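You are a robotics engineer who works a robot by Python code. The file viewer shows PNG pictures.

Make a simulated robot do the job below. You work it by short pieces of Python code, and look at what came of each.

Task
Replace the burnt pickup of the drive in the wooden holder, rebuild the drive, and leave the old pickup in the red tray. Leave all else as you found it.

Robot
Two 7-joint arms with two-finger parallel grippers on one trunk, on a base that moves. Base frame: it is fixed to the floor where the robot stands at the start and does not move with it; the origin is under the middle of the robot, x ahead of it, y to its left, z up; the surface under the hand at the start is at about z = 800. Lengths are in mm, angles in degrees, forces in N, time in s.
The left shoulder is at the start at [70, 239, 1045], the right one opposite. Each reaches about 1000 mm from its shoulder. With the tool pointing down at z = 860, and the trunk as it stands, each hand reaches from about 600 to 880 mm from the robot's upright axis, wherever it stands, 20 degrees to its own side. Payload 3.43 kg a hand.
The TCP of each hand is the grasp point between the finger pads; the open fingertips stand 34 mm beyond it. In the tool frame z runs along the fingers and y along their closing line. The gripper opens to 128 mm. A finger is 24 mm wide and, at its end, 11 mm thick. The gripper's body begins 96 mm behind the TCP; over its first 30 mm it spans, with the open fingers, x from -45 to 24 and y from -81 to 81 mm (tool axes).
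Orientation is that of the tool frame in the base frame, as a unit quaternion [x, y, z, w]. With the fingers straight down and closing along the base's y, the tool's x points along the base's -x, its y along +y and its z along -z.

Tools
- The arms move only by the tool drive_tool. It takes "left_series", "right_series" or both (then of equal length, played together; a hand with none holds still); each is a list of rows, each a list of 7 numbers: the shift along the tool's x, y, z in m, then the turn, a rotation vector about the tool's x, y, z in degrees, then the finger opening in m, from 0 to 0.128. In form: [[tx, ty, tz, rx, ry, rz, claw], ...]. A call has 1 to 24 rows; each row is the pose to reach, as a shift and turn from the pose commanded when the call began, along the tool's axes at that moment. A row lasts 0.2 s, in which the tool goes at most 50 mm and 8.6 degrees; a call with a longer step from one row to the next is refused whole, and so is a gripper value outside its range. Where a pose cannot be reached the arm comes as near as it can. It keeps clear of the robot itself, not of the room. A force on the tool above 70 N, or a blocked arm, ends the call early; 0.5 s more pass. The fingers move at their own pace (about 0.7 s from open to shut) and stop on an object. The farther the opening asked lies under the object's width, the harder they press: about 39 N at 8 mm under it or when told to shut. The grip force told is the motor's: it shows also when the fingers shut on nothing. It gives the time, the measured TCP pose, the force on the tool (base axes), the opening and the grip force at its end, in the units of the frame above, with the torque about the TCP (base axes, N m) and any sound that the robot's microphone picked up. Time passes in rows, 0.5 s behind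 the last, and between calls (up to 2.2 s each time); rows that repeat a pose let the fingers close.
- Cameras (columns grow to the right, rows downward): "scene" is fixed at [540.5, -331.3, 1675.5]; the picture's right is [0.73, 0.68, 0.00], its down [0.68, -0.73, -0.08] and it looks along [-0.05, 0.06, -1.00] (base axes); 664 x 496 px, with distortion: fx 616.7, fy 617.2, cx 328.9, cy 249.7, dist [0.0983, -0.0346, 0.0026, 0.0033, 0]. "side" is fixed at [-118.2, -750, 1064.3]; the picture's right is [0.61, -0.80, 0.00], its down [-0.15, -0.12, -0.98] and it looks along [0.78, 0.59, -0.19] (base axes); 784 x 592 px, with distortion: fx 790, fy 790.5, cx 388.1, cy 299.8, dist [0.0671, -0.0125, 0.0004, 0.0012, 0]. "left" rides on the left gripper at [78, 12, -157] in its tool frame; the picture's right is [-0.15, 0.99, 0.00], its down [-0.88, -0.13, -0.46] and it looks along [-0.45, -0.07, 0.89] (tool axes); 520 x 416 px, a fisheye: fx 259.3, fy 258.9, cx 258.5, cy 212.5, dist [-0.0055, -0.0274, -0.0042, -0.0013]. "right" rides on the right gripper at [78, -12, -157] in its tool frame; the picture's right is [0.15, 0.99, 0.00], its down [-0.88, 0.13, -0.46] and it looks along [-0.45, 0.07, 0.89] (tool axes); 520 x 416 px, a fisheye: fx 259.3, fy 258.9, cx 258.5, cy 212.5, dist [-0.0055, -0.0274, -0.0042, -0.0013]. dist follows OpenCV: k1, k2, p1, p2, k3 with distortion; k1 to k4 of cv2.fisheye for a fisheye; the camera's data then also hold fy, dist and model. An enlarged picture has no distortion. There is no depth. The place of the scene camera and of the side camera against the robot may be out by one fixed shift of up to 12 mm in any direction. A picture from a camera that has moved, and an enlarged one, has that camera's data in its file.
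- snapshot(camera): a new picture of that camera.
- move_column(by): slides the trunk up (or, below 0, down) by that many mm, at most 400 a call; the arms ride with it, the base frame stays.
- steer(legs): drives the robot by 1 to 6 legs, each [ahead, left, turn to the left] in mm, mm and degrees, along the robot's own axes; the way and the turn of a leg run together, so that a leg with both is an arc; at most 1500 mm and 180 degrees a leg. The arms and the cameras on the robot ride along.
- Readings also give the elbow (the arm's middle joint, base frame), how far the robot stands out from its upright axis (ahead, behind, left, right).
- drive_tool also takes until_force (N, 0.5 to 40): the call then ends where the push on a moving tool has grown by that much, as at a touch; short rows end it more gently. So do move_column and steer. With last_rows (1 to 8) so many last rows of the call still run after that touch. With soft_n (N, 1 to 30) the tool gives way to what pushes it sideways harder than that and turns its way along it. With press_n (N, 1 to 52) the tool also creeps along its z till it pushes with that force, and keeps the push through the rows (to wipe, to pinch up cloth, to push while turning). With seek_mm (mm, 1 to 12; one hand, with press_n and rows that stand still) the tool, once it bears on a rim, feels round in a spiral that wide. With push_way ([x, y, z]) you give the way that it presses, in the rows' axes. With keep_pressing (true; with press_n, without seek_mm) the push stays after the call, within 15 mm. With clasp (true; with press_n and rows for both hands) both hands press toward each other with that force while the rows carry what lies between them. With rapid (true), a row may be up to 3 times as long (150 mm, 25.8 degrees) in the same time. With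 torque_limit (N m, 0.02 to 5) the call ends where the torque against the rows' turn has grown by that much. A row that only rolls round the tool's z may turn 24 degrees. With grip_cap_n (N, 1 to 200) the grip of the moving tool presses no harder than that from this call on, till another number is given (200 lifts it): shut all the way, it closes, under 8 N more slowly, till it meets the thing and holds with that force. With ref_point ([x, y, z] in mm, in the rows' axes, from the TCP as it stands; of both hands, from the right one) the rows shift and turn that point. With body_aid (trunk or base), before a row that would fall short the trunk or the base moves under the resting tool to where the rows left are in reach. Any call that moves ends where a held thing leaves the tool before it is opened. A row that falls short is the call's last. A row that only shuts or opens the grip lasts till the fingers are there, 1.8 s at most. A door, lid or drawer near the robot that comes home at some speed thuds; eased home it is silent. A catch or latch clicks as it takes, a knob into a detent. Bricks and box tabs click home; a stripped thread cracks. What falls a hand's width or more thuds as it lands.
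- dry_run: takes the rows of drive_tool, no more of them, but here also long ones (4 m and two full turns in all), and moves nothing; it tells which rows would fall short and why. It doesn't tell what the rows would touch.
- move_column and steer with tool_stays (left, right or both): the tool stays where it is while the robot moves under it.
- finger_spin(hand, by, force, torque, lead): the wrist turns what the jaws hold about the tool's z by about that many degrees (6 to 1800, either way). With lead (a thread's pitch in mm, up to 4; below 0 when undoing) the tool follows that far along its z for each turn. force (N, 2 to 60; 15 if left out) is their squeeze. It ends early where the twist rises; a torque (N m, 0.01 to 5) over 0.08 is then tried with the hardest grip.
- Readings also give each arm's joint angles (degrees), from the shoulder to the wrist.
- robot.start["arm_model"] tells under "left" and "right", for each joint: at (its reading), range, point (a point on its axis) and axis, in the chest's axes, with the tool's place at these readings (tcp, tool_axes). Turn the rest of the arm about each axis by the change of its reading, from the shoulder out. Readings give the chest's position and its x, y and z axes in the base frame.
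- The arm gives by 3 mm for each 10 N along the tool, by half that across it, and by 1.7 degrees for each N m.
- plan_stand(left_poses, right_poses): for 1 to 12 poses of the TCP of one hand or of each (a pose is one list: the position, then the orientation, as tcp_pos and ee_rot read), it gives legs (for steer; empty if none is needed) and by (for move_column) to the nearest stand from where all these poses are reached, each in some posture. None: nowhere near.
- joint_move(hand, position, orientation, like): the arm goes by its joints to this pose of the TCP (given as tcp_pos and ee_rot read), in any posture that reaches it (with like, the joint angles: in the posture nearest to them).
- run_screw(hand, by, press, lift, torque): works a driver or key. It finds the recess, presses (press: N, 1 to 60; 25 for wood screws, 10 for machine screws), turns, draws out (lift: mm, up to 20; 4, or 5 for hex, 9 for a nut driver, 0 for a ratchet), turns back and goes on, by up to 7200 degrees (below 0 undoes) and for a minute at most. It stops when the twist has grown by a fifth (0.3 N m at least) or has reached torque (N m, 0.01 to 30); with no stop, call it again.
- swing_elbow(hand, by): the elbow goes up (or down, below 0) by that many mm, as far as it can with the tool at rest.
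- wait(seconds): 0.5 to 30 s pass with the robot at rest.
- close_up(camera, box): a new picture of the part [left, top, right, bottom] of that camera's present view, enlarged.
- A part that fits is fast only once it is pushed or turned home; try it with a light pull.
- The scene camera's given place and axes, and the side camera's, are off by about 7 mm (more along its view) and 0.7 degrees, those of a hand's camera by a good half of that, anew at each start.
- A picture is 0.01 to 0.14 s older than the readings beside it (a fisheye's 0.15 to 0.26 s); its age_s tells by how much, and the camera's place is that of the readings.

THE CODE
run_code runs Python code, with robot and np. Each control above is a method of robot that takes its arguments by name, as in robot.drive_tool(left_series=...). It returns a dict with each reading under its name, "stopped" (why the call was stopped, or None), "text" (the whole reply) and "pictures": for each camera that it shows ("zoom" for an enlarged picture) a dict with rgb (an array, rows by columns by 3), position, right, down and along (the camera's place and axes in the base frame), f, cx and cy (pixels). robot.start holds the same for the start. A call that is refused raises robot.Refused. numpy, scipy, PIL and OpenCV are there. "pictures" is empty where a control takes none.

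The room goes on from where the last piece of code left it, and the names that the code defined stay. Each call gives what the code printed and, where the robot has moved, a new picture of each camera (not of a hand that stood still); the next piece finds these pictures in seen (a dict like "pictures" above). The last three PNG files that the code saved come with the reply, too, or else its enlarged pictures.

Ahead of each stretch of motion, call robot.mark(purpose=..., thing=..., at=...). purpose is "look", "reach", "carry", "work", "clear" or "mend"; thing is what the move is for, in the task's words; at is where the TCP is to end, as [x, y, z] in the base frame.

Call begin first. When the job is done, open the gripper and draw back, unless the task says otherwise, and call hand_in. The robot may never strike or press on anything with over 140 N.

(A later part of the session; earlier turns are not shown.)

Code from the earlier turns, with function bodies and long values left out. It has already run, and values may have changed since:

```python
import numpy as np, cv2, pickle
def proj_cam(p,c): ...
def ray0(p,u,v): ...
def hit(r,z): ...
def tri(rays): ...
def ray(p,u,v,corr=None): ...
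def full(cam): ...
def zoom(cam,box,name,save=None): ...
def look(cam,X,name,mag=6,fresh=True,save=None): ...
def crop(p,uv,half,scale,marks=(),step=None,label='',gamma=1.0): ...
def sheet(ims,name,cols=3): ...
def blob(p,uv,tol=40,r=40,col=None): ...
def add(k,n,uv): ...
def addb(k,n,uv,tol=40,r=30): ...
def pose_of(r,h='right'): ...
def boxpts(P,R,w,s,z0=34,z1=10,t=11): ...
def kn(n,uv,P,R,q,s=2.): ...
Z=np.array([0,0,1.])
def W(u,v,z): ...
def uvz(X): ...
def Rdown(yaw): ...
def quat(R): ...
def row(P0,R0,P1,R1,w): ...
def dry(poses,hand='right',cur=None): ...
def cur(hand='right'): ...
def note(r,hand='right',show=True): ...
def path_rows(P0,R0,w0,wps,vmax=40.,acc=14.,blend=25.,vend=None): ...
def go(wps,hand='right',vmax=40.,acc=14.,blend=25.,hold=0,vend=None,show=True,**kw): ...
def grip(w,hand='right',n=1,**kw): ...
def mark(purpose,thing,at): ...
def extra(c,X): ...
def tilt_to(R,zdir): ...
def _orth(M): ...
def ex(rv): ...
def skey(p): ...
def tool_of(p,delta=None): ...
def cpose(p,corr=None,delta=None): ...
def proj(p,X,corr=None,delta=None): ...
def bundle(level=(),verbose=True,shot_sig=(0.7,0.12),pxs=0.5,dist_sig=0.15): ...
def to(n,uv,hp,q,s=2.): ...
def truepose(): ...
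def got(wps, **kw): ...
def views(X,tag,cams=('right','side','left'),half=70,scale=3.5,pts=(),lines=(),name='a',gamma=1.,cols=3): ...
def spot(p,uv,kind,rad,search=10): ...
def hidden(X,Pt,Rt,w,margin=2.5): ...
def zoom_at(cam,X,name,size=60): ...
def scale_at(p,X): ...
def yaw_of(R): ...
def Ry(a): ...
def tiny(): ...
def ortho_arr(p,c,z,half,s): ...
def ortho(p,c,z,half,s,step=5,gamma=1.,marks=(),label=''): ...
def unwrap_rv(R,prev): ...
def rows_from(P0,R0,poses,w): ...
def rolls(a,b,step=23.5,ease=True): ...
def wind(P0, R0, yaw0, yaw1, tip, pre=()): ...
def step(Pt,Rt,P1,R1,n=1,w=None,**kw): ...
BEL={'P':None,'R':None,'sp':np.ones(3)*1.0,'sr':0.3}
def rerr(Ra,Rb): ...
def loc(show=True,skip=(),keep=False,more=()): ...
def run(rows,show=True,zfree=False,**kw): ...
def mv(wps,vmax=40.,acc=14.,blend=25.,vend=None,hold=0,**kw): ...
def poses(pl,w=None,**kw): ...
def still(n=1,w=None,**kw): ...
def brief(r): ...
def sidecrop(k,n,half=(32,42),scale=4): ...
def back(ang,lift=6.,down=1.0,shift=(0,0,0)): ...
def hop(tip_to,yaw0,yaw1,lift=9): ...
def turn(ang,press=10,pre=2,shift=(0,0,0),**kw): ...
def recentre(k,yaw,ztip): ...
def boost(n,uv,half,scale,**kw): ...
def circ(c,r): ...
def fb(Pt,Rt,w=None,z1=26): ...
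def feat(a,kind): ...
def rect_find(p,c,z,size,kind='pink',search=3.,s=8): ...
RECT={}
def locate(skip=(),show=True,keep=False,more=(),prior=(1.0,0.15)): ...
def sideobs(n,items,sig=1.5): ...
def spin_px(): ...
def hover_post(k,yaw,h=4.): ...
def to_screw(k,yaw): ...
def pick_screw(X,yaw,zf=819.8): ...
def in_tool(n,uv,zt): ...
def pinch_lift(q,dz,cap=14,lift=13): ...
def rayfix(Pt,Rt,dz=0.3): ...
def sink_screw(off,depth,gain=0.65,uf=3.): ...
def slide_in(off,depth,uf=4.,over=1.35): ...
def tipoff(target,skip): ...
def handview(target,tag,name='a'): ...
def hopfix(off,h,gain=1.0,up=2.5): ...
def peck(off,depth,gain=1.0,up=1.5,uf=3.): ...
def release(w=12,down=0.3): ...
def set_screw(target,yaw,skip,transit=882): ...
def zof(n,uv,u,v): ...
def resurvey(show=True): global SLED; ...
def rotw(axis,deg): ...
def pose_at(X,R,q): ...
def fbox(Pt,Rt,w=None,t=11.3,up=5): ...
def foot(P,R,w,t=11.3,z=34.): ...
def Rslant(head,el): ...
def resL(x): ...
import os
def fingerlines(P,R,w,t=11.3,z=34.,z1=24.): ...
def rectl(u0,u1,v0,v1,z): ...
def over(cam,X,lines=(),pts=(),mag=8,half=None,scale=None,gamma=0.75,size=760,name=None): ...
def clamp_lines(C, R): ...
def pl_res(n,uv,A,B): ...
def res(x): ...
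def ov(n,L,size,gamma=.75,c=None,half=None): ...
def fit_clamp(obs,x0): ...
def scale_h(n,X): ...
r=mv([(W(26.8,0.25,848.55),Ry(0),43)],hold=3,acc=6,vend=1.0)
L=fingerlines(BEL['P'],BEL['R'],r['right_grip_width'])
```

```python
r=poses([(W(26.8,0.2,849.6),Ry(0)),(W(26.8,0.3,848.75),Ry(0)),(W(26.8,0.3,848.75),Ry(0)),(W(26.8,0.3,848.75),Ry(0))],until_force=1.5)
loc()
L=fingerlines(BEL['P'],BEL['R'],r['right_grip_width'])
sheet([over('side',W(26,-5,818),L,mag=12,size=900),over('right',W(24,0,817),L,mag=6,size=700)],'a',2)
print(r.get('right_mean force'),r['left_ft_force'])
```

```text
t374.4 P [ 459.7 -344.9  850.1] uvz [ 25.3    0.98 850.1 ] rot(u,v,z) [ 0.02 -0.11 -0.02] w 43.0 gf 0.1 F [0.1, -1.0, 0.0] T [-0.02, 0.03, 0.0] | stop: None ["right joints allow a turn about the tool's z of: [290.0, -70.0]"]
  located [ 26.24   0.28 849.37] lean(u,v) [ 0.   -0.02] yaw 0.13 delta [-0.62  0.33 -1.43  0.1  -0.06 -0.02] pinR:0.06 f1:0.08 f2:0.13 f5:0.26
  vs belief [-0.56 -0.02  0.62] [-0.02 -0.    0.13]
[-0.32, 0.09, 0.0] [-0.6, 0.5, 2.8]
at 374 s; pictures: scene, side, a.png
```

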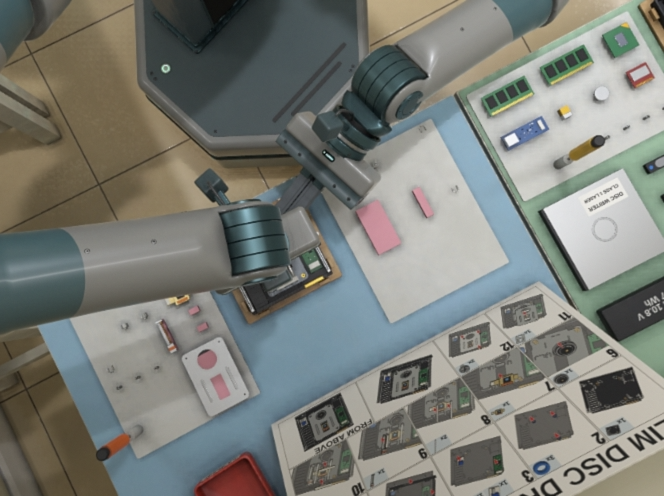

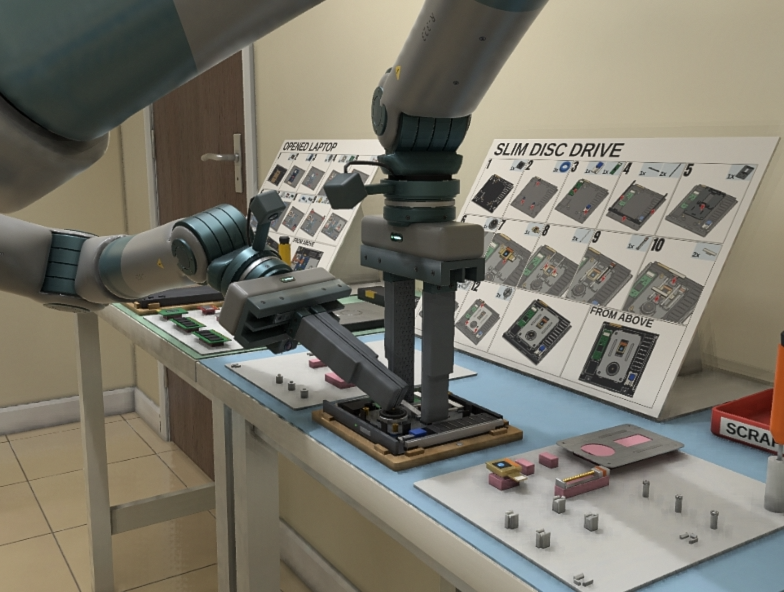

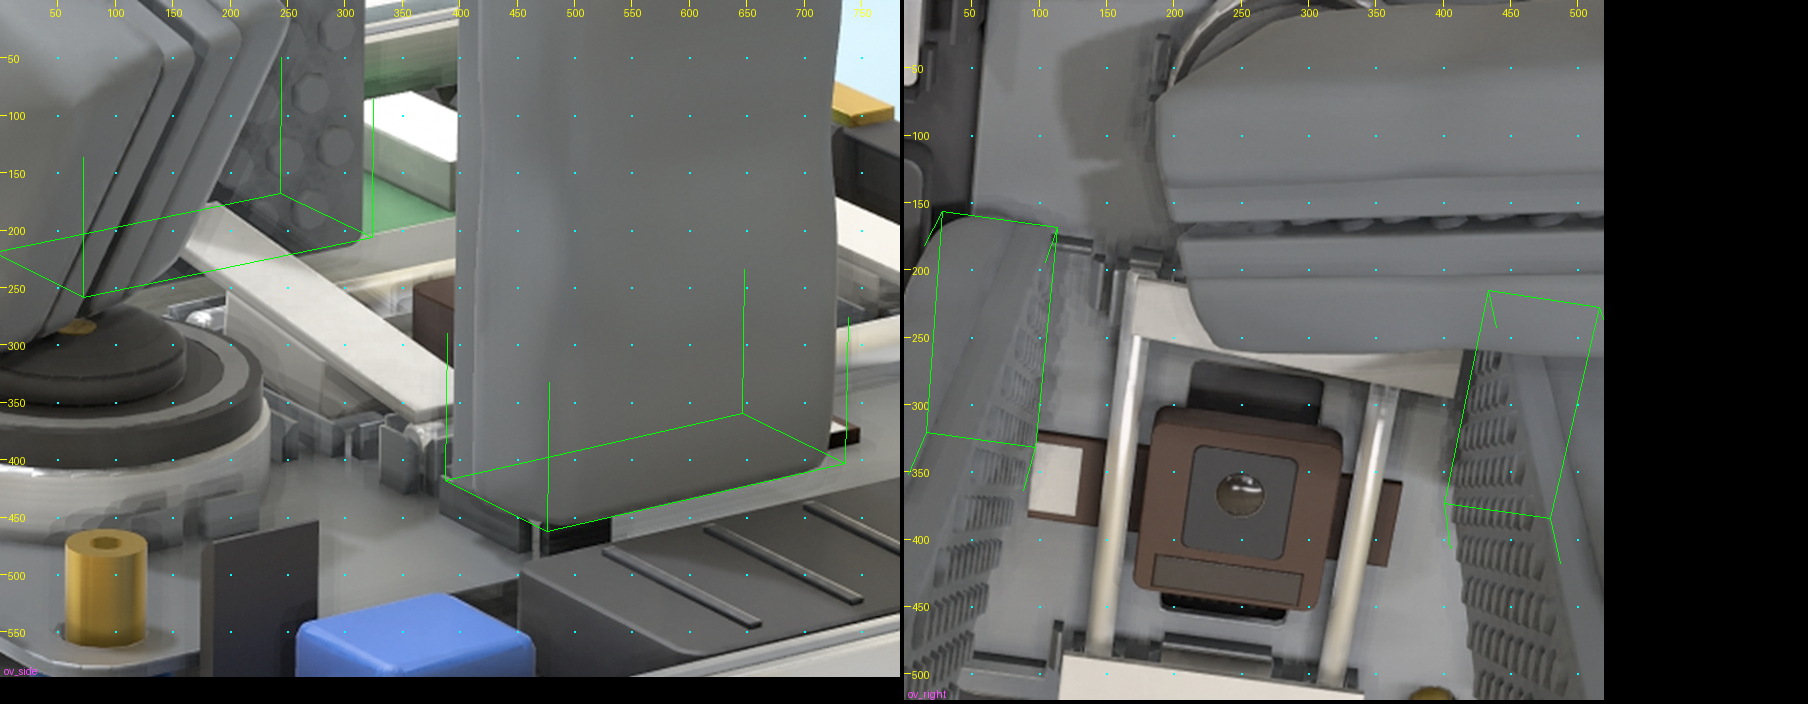

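```python
P0,R0=BEL['P'],BEL['R']
d=R0.T@(W(26.3,0.25,848.6)-P0)/1000
rows=[[*map(float,d*k),0,0,0,w/1000] for k,w in((.5,41.5),(1,40),(1,38.5),(1,37),(1,35.5),(1,34.1),(1,34.1),(1,34.1))]
r=run(rows,grip_cap_n=20)
loc()
L=fingerlines(BEL['P'],BEL['R'],r['right_grip_width'])+[rectl(17.6,23.6,-16.1,16.9,817.1)]
sheet([over('side',W(26,-5,818),L,mag=12,size=900),over('right',W(24,0,817),L,mag=6,size=700)],'a',2)
print(r.get('right_mean force'),r['left_ft_force'])
```

```text
t376.4 P [ 460.1 -345.1  849.6] uvz [ 25.74   0.93 849.6 ] rot(u,v,z) [-0.15  0.21 -0.02] w 34.1 gf 0.3 F [-0.7, 0.4, 3.1] T [-0.07, 0.08, -0.02] | stop: None ["right joints allow a turn about the tool's z of: [290.0, -70.0]"]
  located [ 26.42   0.05 849.09] lean(u,v) [-0.04 -0.09] yaw 0.14 delta [ 1.63  0.26 -0.46 -0.02 -0.38  0.03] pinR:0.04 f1:0.15 f2:0.14
  vs belief [ 0.12 -0.2   0.49] [-0.07  0.04  0.01]
[-0.33, -0.39, 3.18] [0.5, 0.5, 3.2]
at 376 s; pictures: scene, right, side, a.png
```

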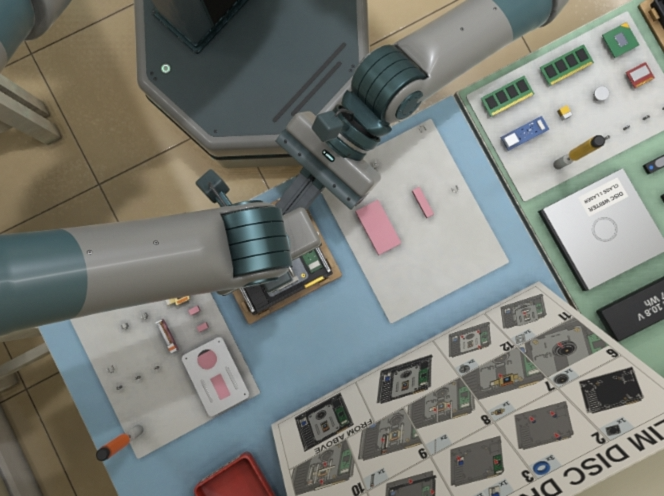

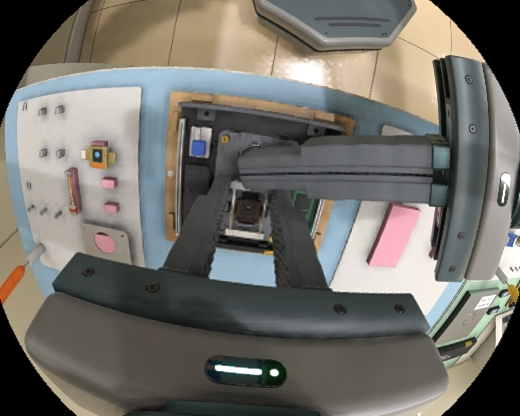

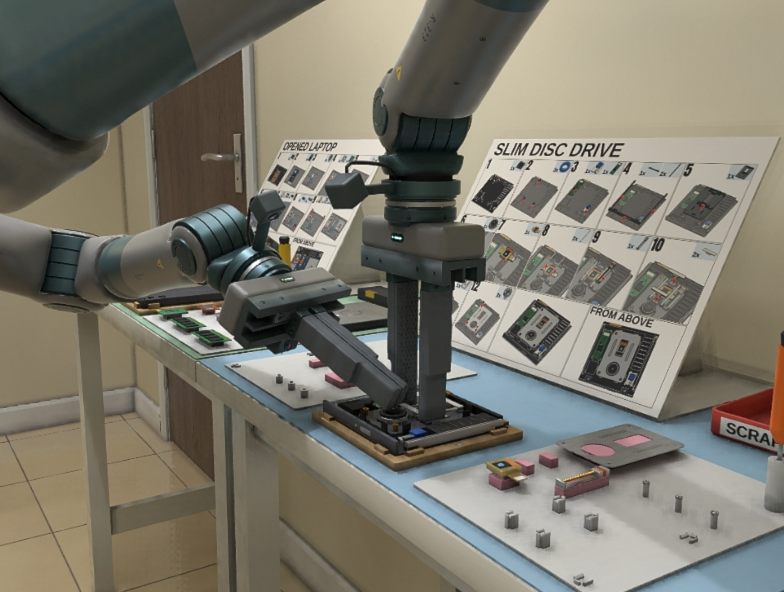

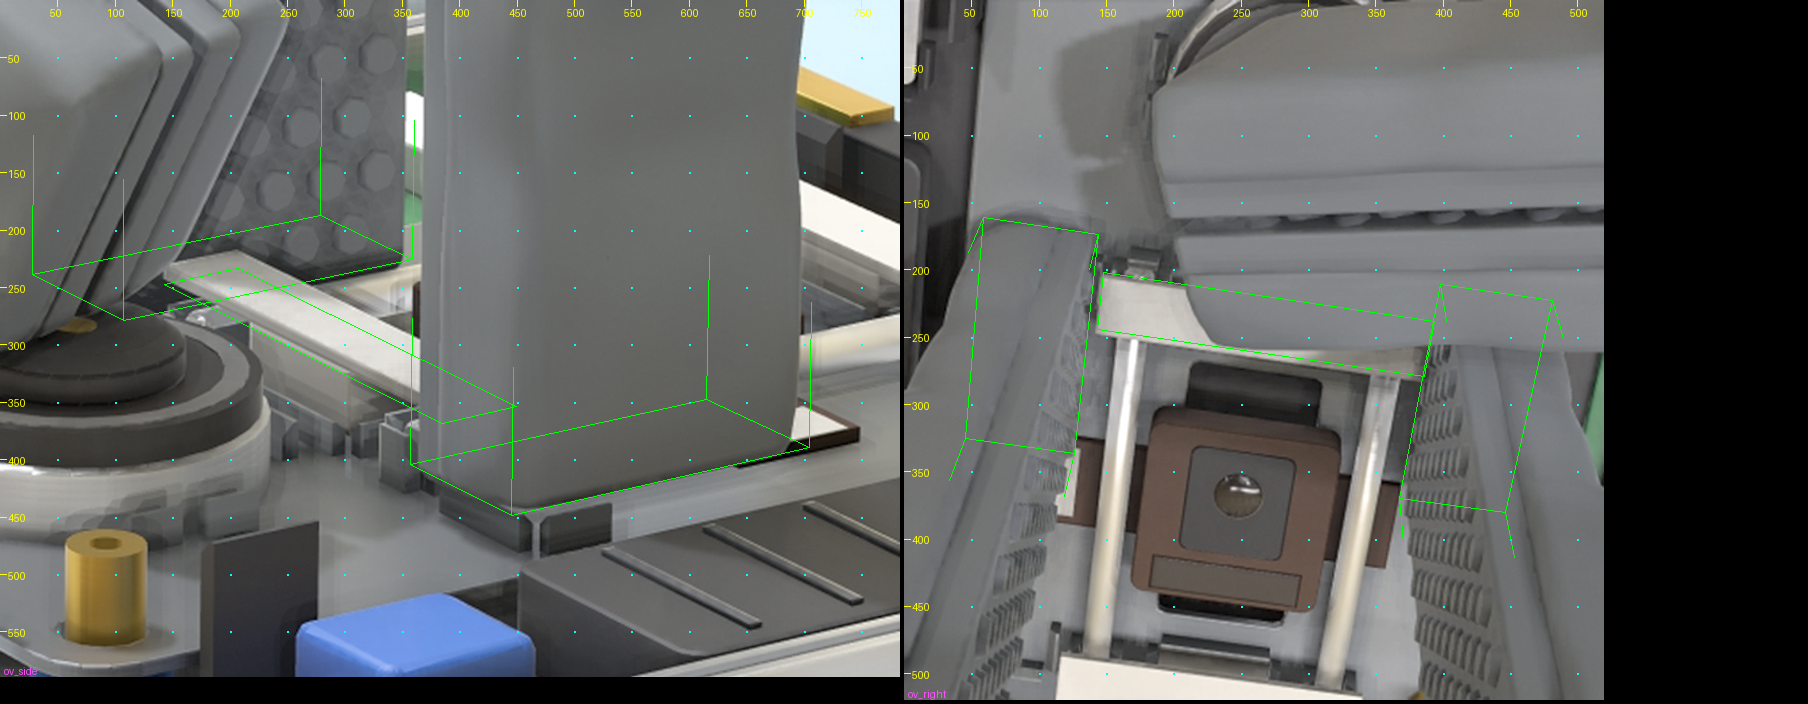

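```python
mark('mend','front clamp',BEL['P']+Z*12)
r=still(2,w=29,grip_cap_n=20)
loc()
G_FC=(BEL['P'].copy(),BEL['R'].copy())
P0=BEL['P'].copy(); R0=BEL['R'].copy()
if r['right_grip_width']>31.5:
    r=poses([(P0+Z*d,R0) for d in (1,2.2,3.6,5.5,8,11,14,14,14)],until_force=8)
    loc()
L=fingerlines(BEL['P'],BEL['R'],r['right_grip_width'])+[rectl(17.6,23.6,-16.3,16.7,818.2+BEL['P'][2]-P0[2])]
sheet([over('side',W(26,-5,826),L,mag=10,size=900),over('right',W(24,0,828),L,mag=6,size=700)],'a',2)
```

```text
t377.2 P [ 460.1 -345.3  849.8] uvz [ 25.81   0.74 849.8 ] rot(u,v,z) [0.09 0.13 0.09] w 32.2 gf 12.8 F [-0.7, -0.1, 4.2] T [-0.06, 0.03, 0.04] | stop: None ["right joints allow a turn about the tool's z of: [290.0, -70.0]"]
  located [ 26.49   0.17 849.12] lean(u,v) [-0.06  0.  ] yaw 0.13 delta [ 2.15  1.03 -0.86  0.11 -0.14 -0.09] pinR:0.06 f1:0.07 f2:0.10 f5:0.09
  vs belief [0.07 0.12 0.03] [ 0.09  0.03 -0.01]
t379.2 P [ 460.4 -345.9  861.6] uvz [ 26.3    0.28 861.6 ] rot(u,v,z) [0.34 0.06 0.09] w 32.2 gf 12.7 F [-0.1, 0.1, 0.1] T [0.0, 0.01, -0.02] | stop: None ["right joints allow a turn about the tool's z of: [290.0, -70.0]"]
  located [ 26.18   0.51 862.24] lean(u,v) [-0.1   0.14] yaw 0.14 delta [ 1.52  0.27 -0.58  0.26 -0.07  0.08] pinR:0.07 f1:0.08 f2:0.18 f5:0.05
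  vs belief [-0.31  0.33 -0.88] [0.14 0.04 0.02]
at 379 s; pictures: scene, right, side, a.png
```

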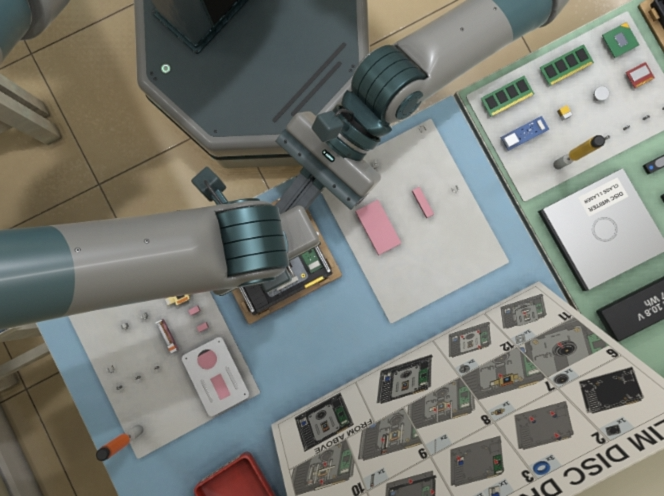

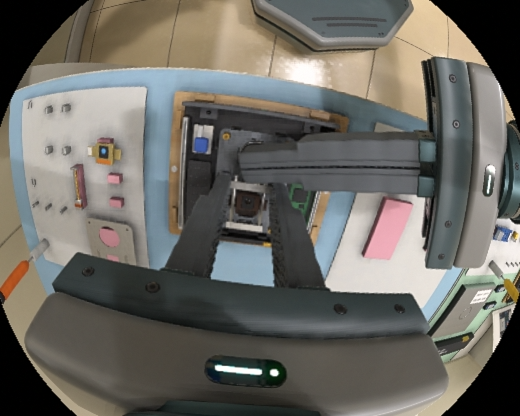

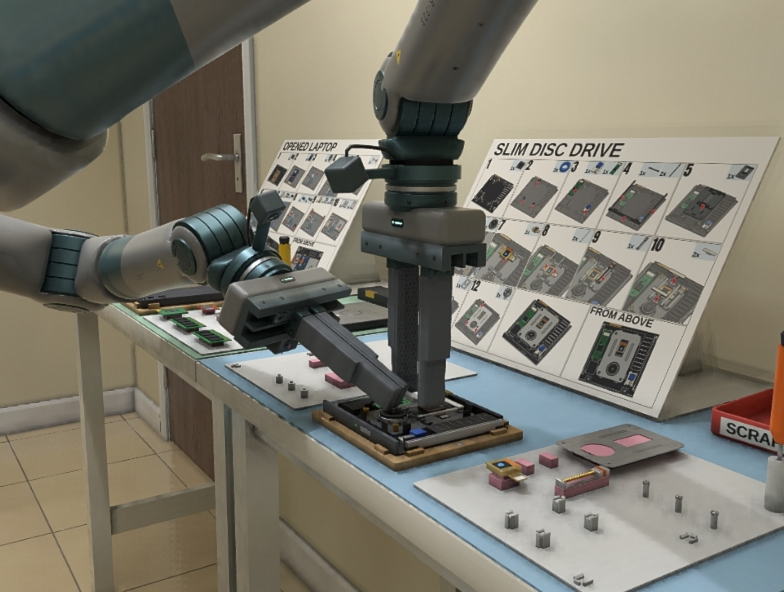

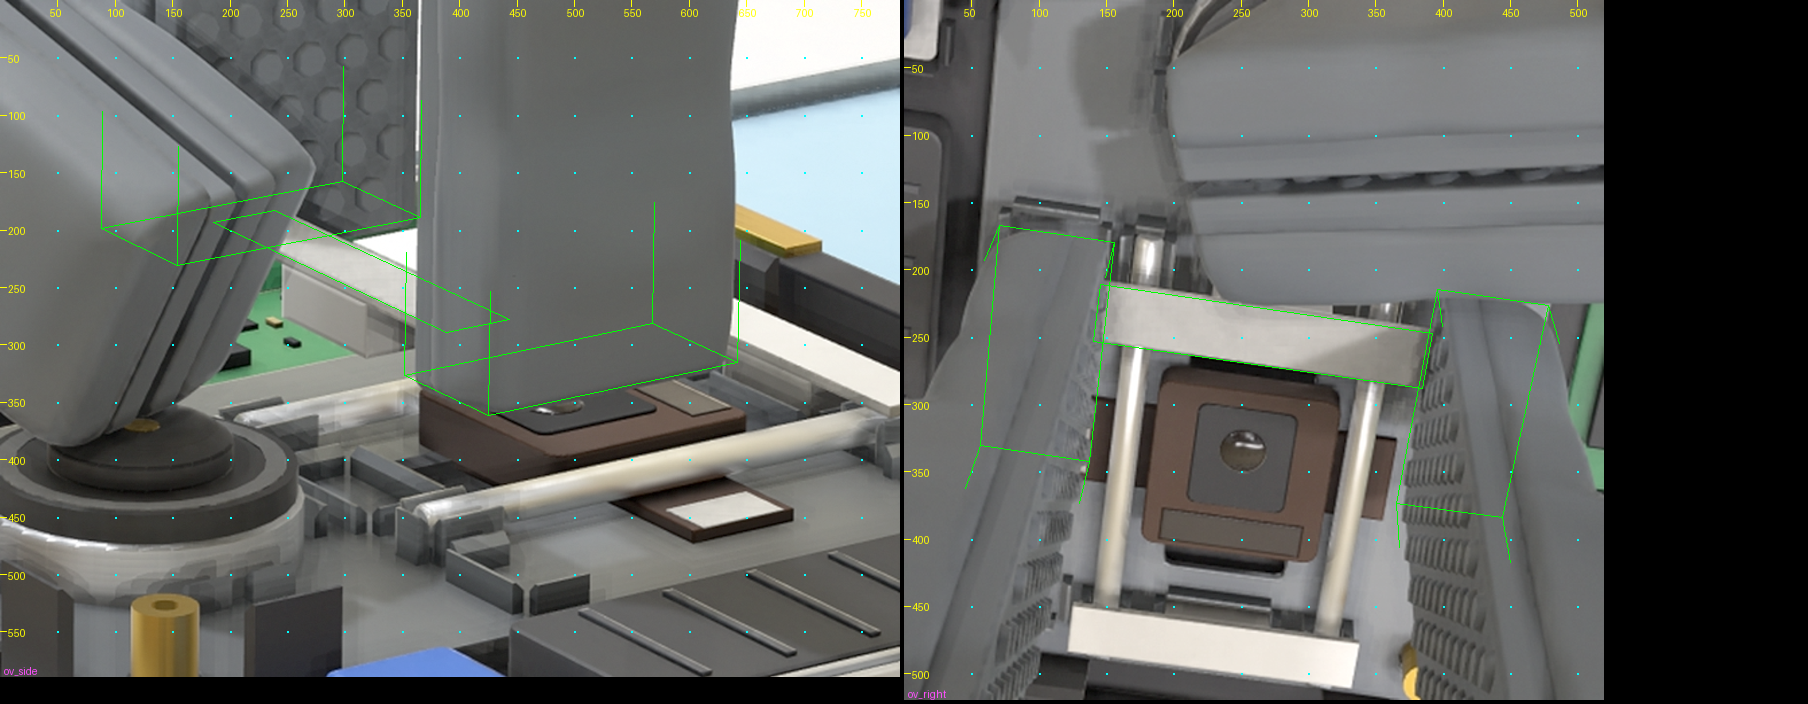

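```python
T=W(44.1,-131.6,846.2)
mark('carry','front clamp',T)
r=mv([(W(40,-6,870),Ry(0),None),(W(44.1,-122,868),Ry(0),None),(W(44.1,-131.6,849.5),Ry(0),None)],blend=[10,18],hold=3)
loc(skip=('f1',))
Pc=BEL['P']+BEL['R']@np.array([5.9,0,30.9]); c=uvz(Pc); print(c)
L=fingerlines(BEL['P'],BEL['R'],r['right_grip_width'])+clamp_lines(Pc,np.eye(3))+[rectl(34.1,42.3,-138.6,-124.6,809.65)]
sheet([over('side',Pc,L,mag=8,size=900),over('right',Pc,L,mag=6,size=700)],'a',2)
```

```text
t381.3 P [ 431.3 -477.1  849.5] uvz [  44.13 -132.92  849.5 ] rot(u,v,z) [-0.36  0.05 -0.49] w 32.2 gf 12.7 F [0.5, -0.2, 0.3] T [0.0, -0.02, 0.02] | stop: None ["right joints allow a turn about the tool's z of: [320.0, -50.0]"]
  located [  45.01 -131.94  848.69] lean(u,v) [-0.02 -0.23] yaw -0.35 delta [-1.04 -0.36  0.93 -0.06 -0.01 -0.13] pinR:0.13 w2:0.11 w3:0.10 bC:0.23 f2:0.21 con:0.20
  vs belief [ 0.91 -0.34 -0.81] [-0.23  0.02 -0.35]
[  39.1  -132.03  817.79]
at 381 s; pictures: scene, right, side, a.png
```

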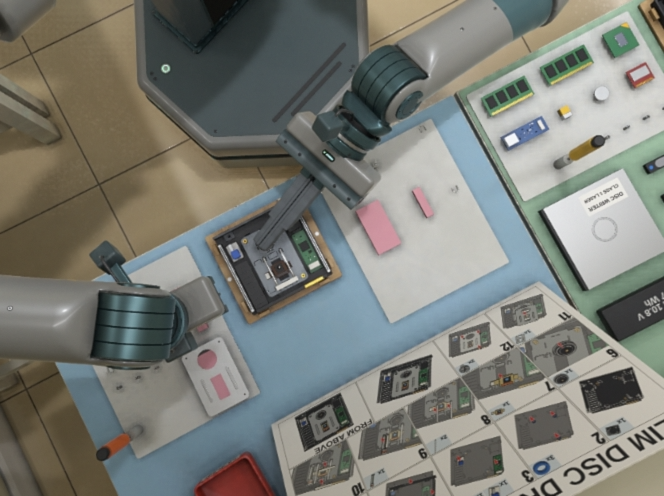

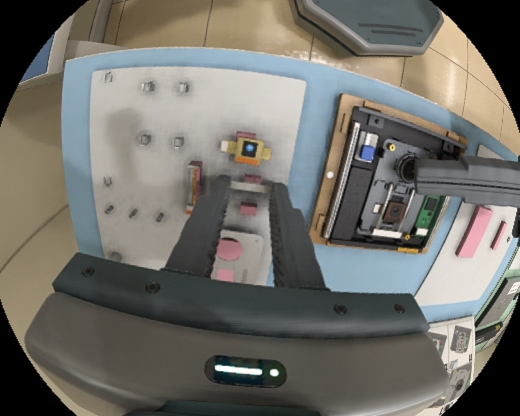

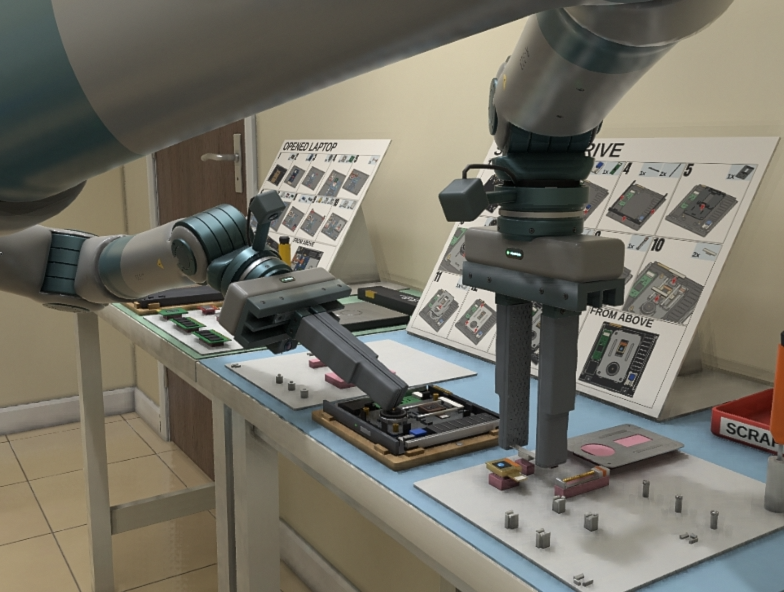

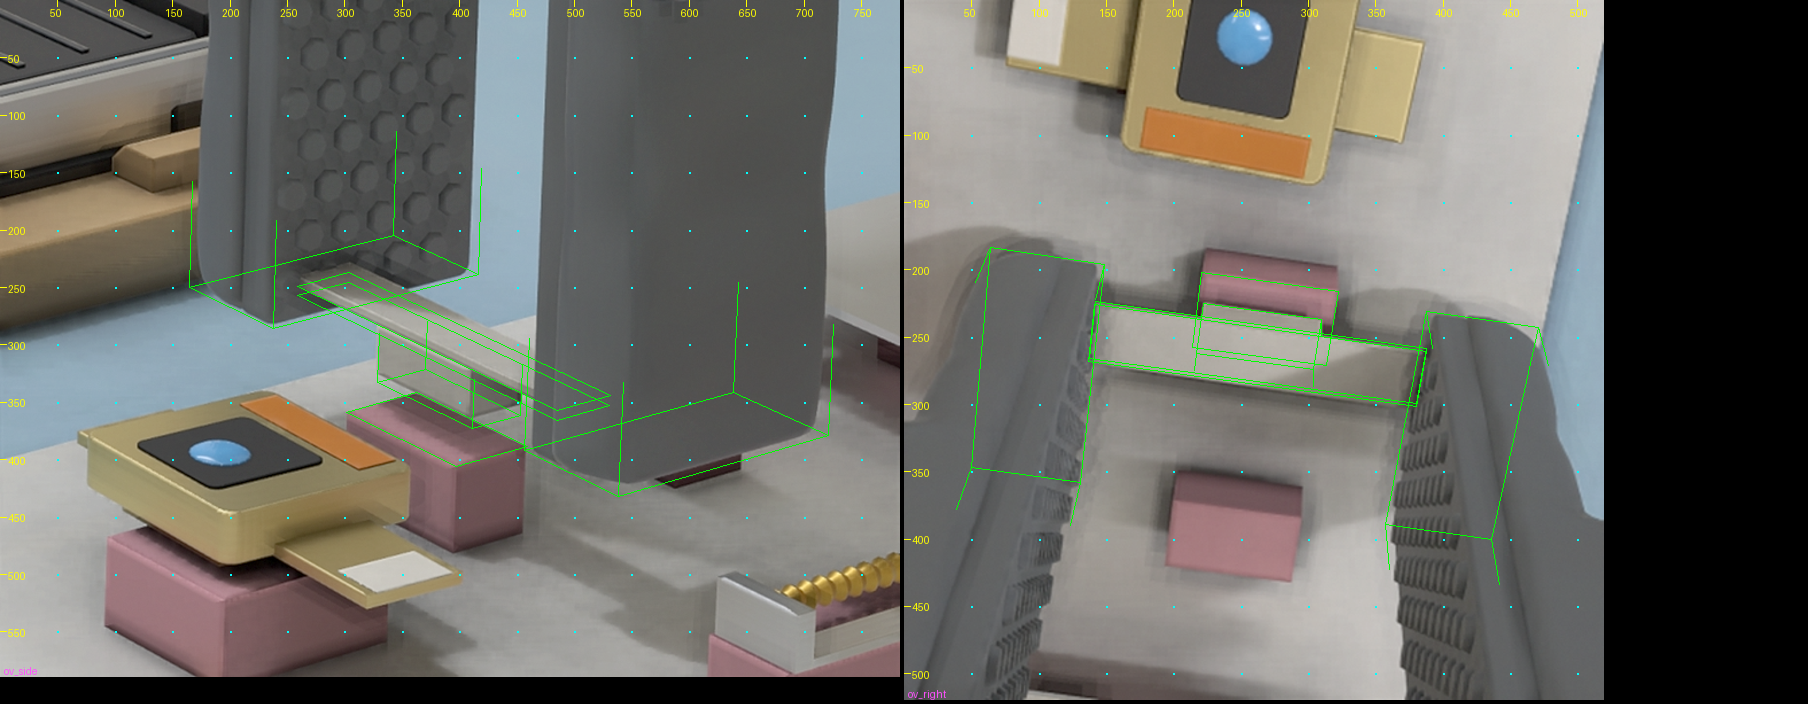

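```python
r=poses([(W(44.3,-131.6,z),Ry(0)) for z in (847.2,846.0,845.3,844.9,844.9)],until_force=1.5)
loc(skip=('f1',))
Pc=BEL['P']+BEL['R']@np.array([5.9,0,30.9]); c=uvz(Pc); print(c, r.get('right_mean force'))
L=[rectl(34.1,42.3,-138.6,-124.6,809.65)]
sheet([over('side',Pc,L,mag=12,size=900),over('right',Pc,L,mag=6,size=700)],'a',2)
```

```text
t382.5 P [ 430.1 -477.1  846.4] uvz [  43.   -133.33  846.4 ] rot(u,v,z) [ 0.27 -0.19 -0.02] w 32.2 gf 12.8 F [-0.2, 0.2, -0.8] T [-0.01, 0.02, -0.04] | stop: None ["right joints allow a turn about the tool's z of: [320.0, -50.0]"]
  located [  43.94 -131.68  845.45] lean(u,v) [0.01 0.14] yaw 0.09 delta [ 0.2   1.75 -0.53  0.07  0.03 -0.02] pinR:0.06 w2:0.19 w3:0.21 bC:0.17 f2:0.22 con:0.05
  vs belief [-0.36 -0.08  0.55] [ 0.14 -0.01  0.09]
[  38.05 -131.61  814.54] None
at 383 s; pictures: scene, right, side, a.png
```

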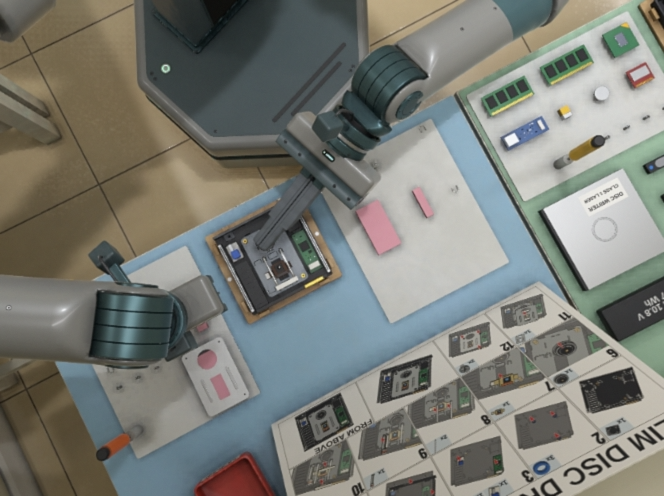

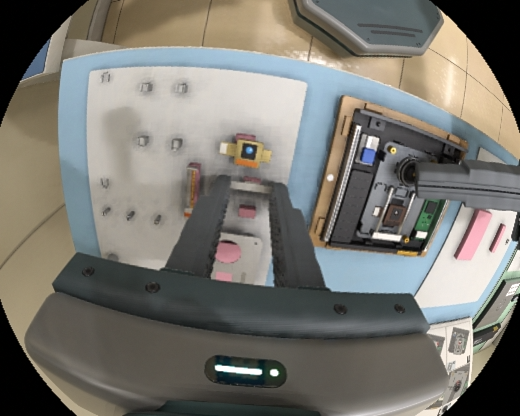

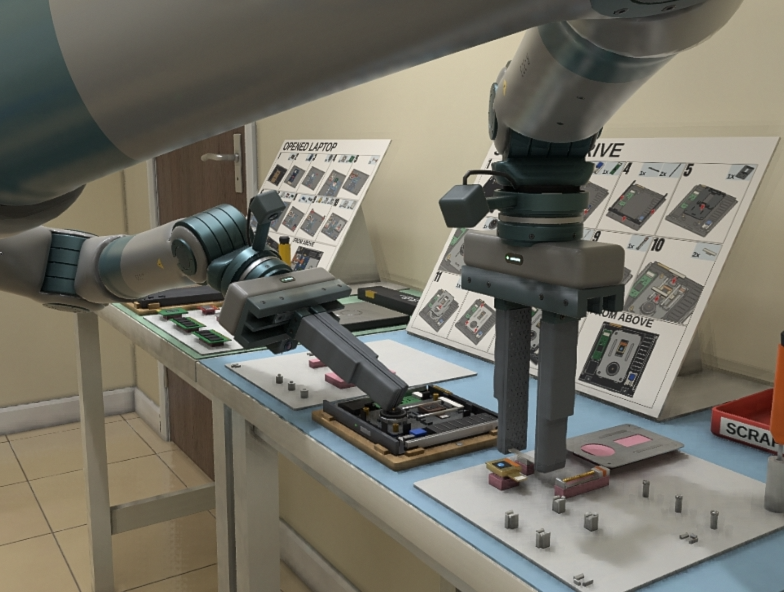

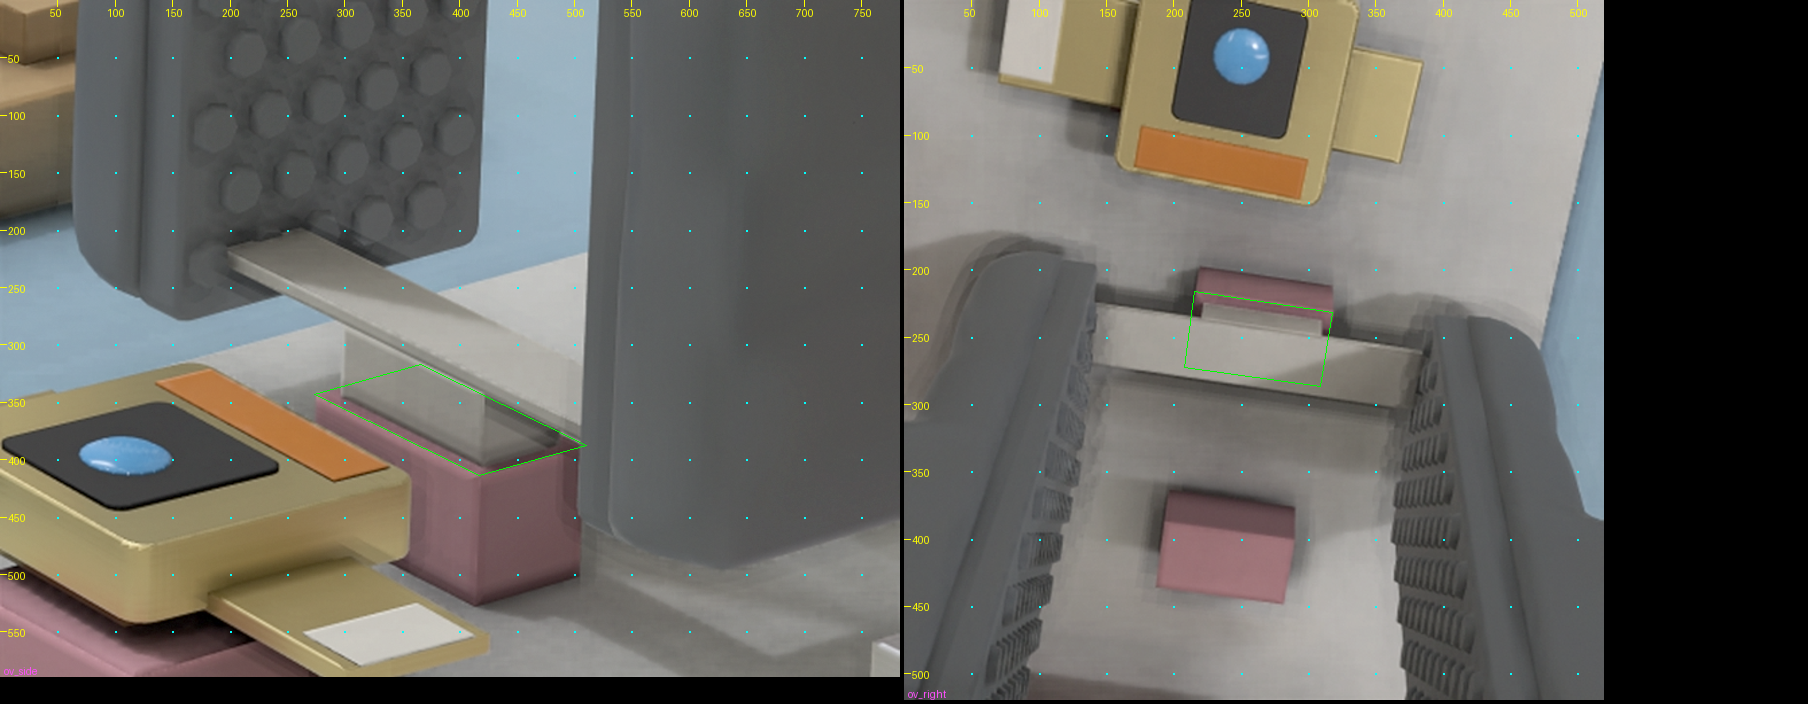

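```python
FC_SET=BEL['P'].copy()
mark('clear','front clamp',BEL['P'])
r=still(2,w=38)
RECT.pop('f1',None)
resurvey()
look('scene',W(62,0,817),'s1',12); look('side',W(64,0,816),'s2',12); look('left',W(64,8,816),'s3',8)
ortho('s1',(62,0),817.1,(19,38),18,step=2,gamma=.8).save('a.png')
sheet([ov('s2',[],1000),ov('s3',[],760)],'b',2)
sheet([over('side',W(38,-131.6,814),[],mag=12,size=600)],'c')
```

```text
t383.3 P [ 430.4 -477.1  846.2] uvz [  43.28 -133.23  846.2 ] rot(u,v,z) [ 0.25 -0.07 -0.02] w 38.2 gf 0.0 F [-0.6, -0.4, 1.1] T [-0.01, 0.01, -0.03] | stop: None ["right joints allow a turn about the tool's z of: [320.0, -50.0]"]
survey bC +0.08 +0.13 | w1 +0.10 +0.12 | w2 +0.11 +0.13 | w3 +0.08 +0.11 SLED [-0.29  0.29]
at 383 s; pictures: scene, right, side, a.png, c.png
```

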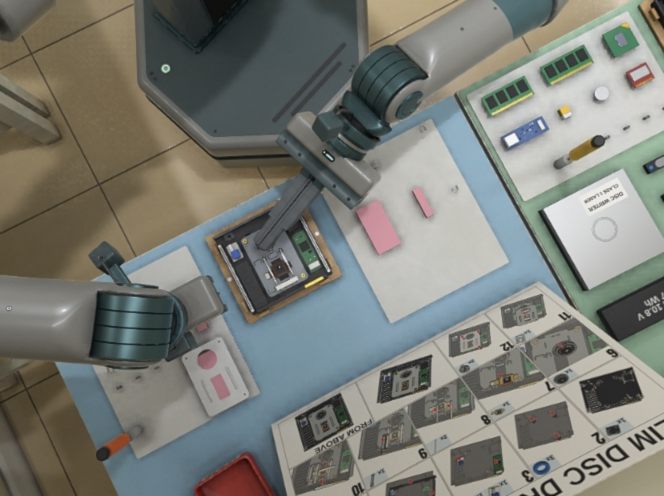

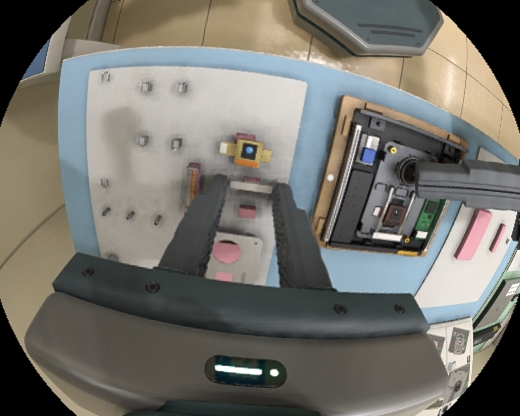

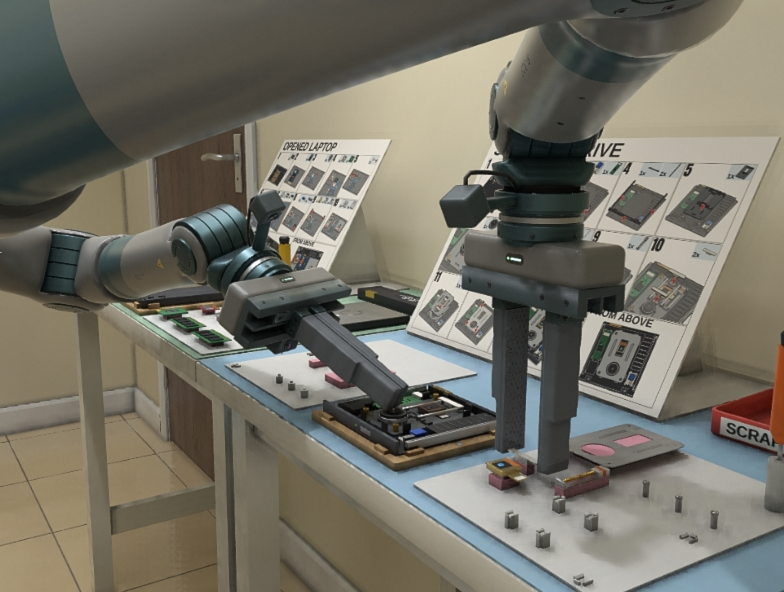

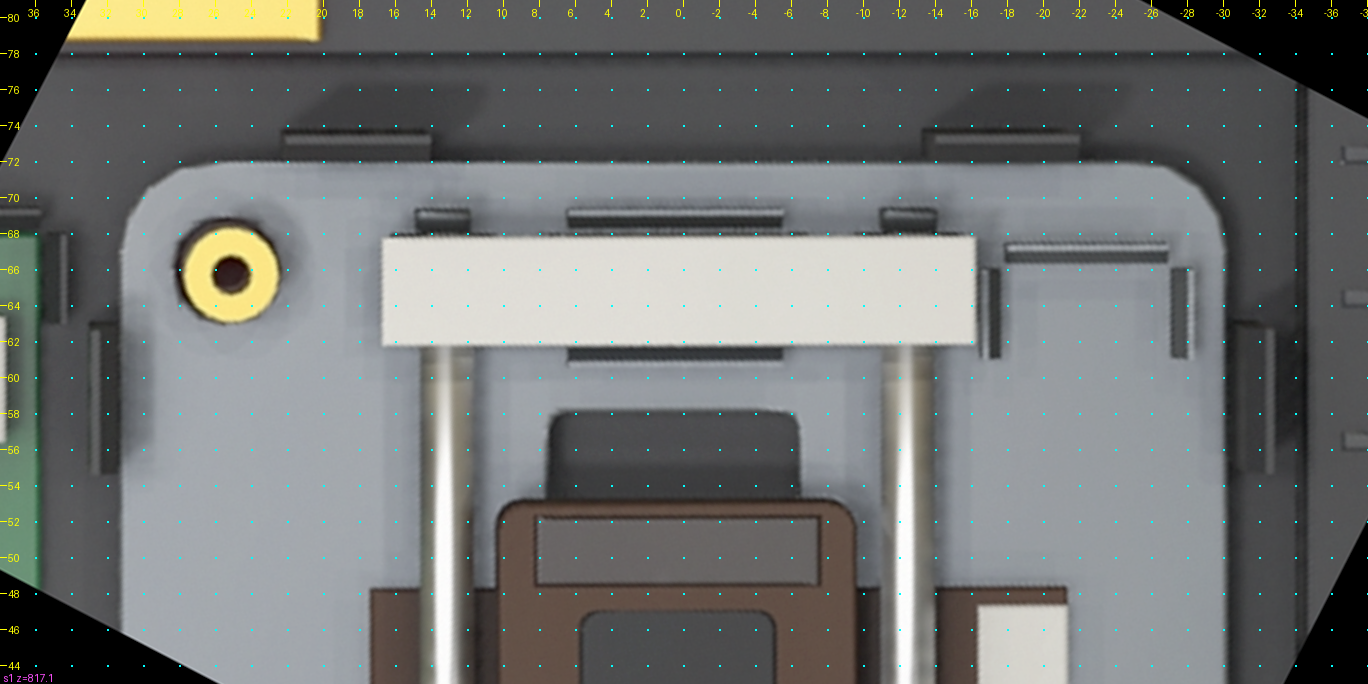

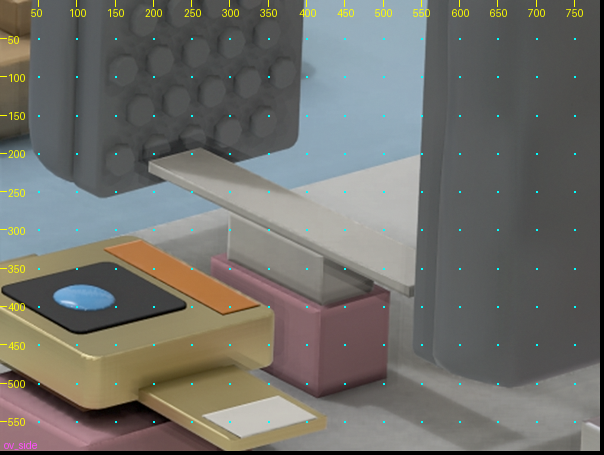

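View /tmp/b.png

```text
The path /tmp/b.png does not exist. Please provide a valid path.
```

```python
print(os.getcwd())
sheet([ov('s2',[],1100),ov('s3',[],760)],'b',2)
```

```text
/workdir/runs/start0
at 383 s; pictures: none, as the robot has not moved
```

```python
sheet([ov('s2',[],1100,gamma=.65),ov('s3',[],760,gamma=.65)],'d',2)
```

```text
at 383 s; pictures: none, as the robot has not moved
```

```python
ov('s2',[],1200,gamma=.65).save('a.png'); ov('s3',[],800,gamma=.65).save('b.png')
```

```text
at 383 s; pictures: a.png, b.png
```

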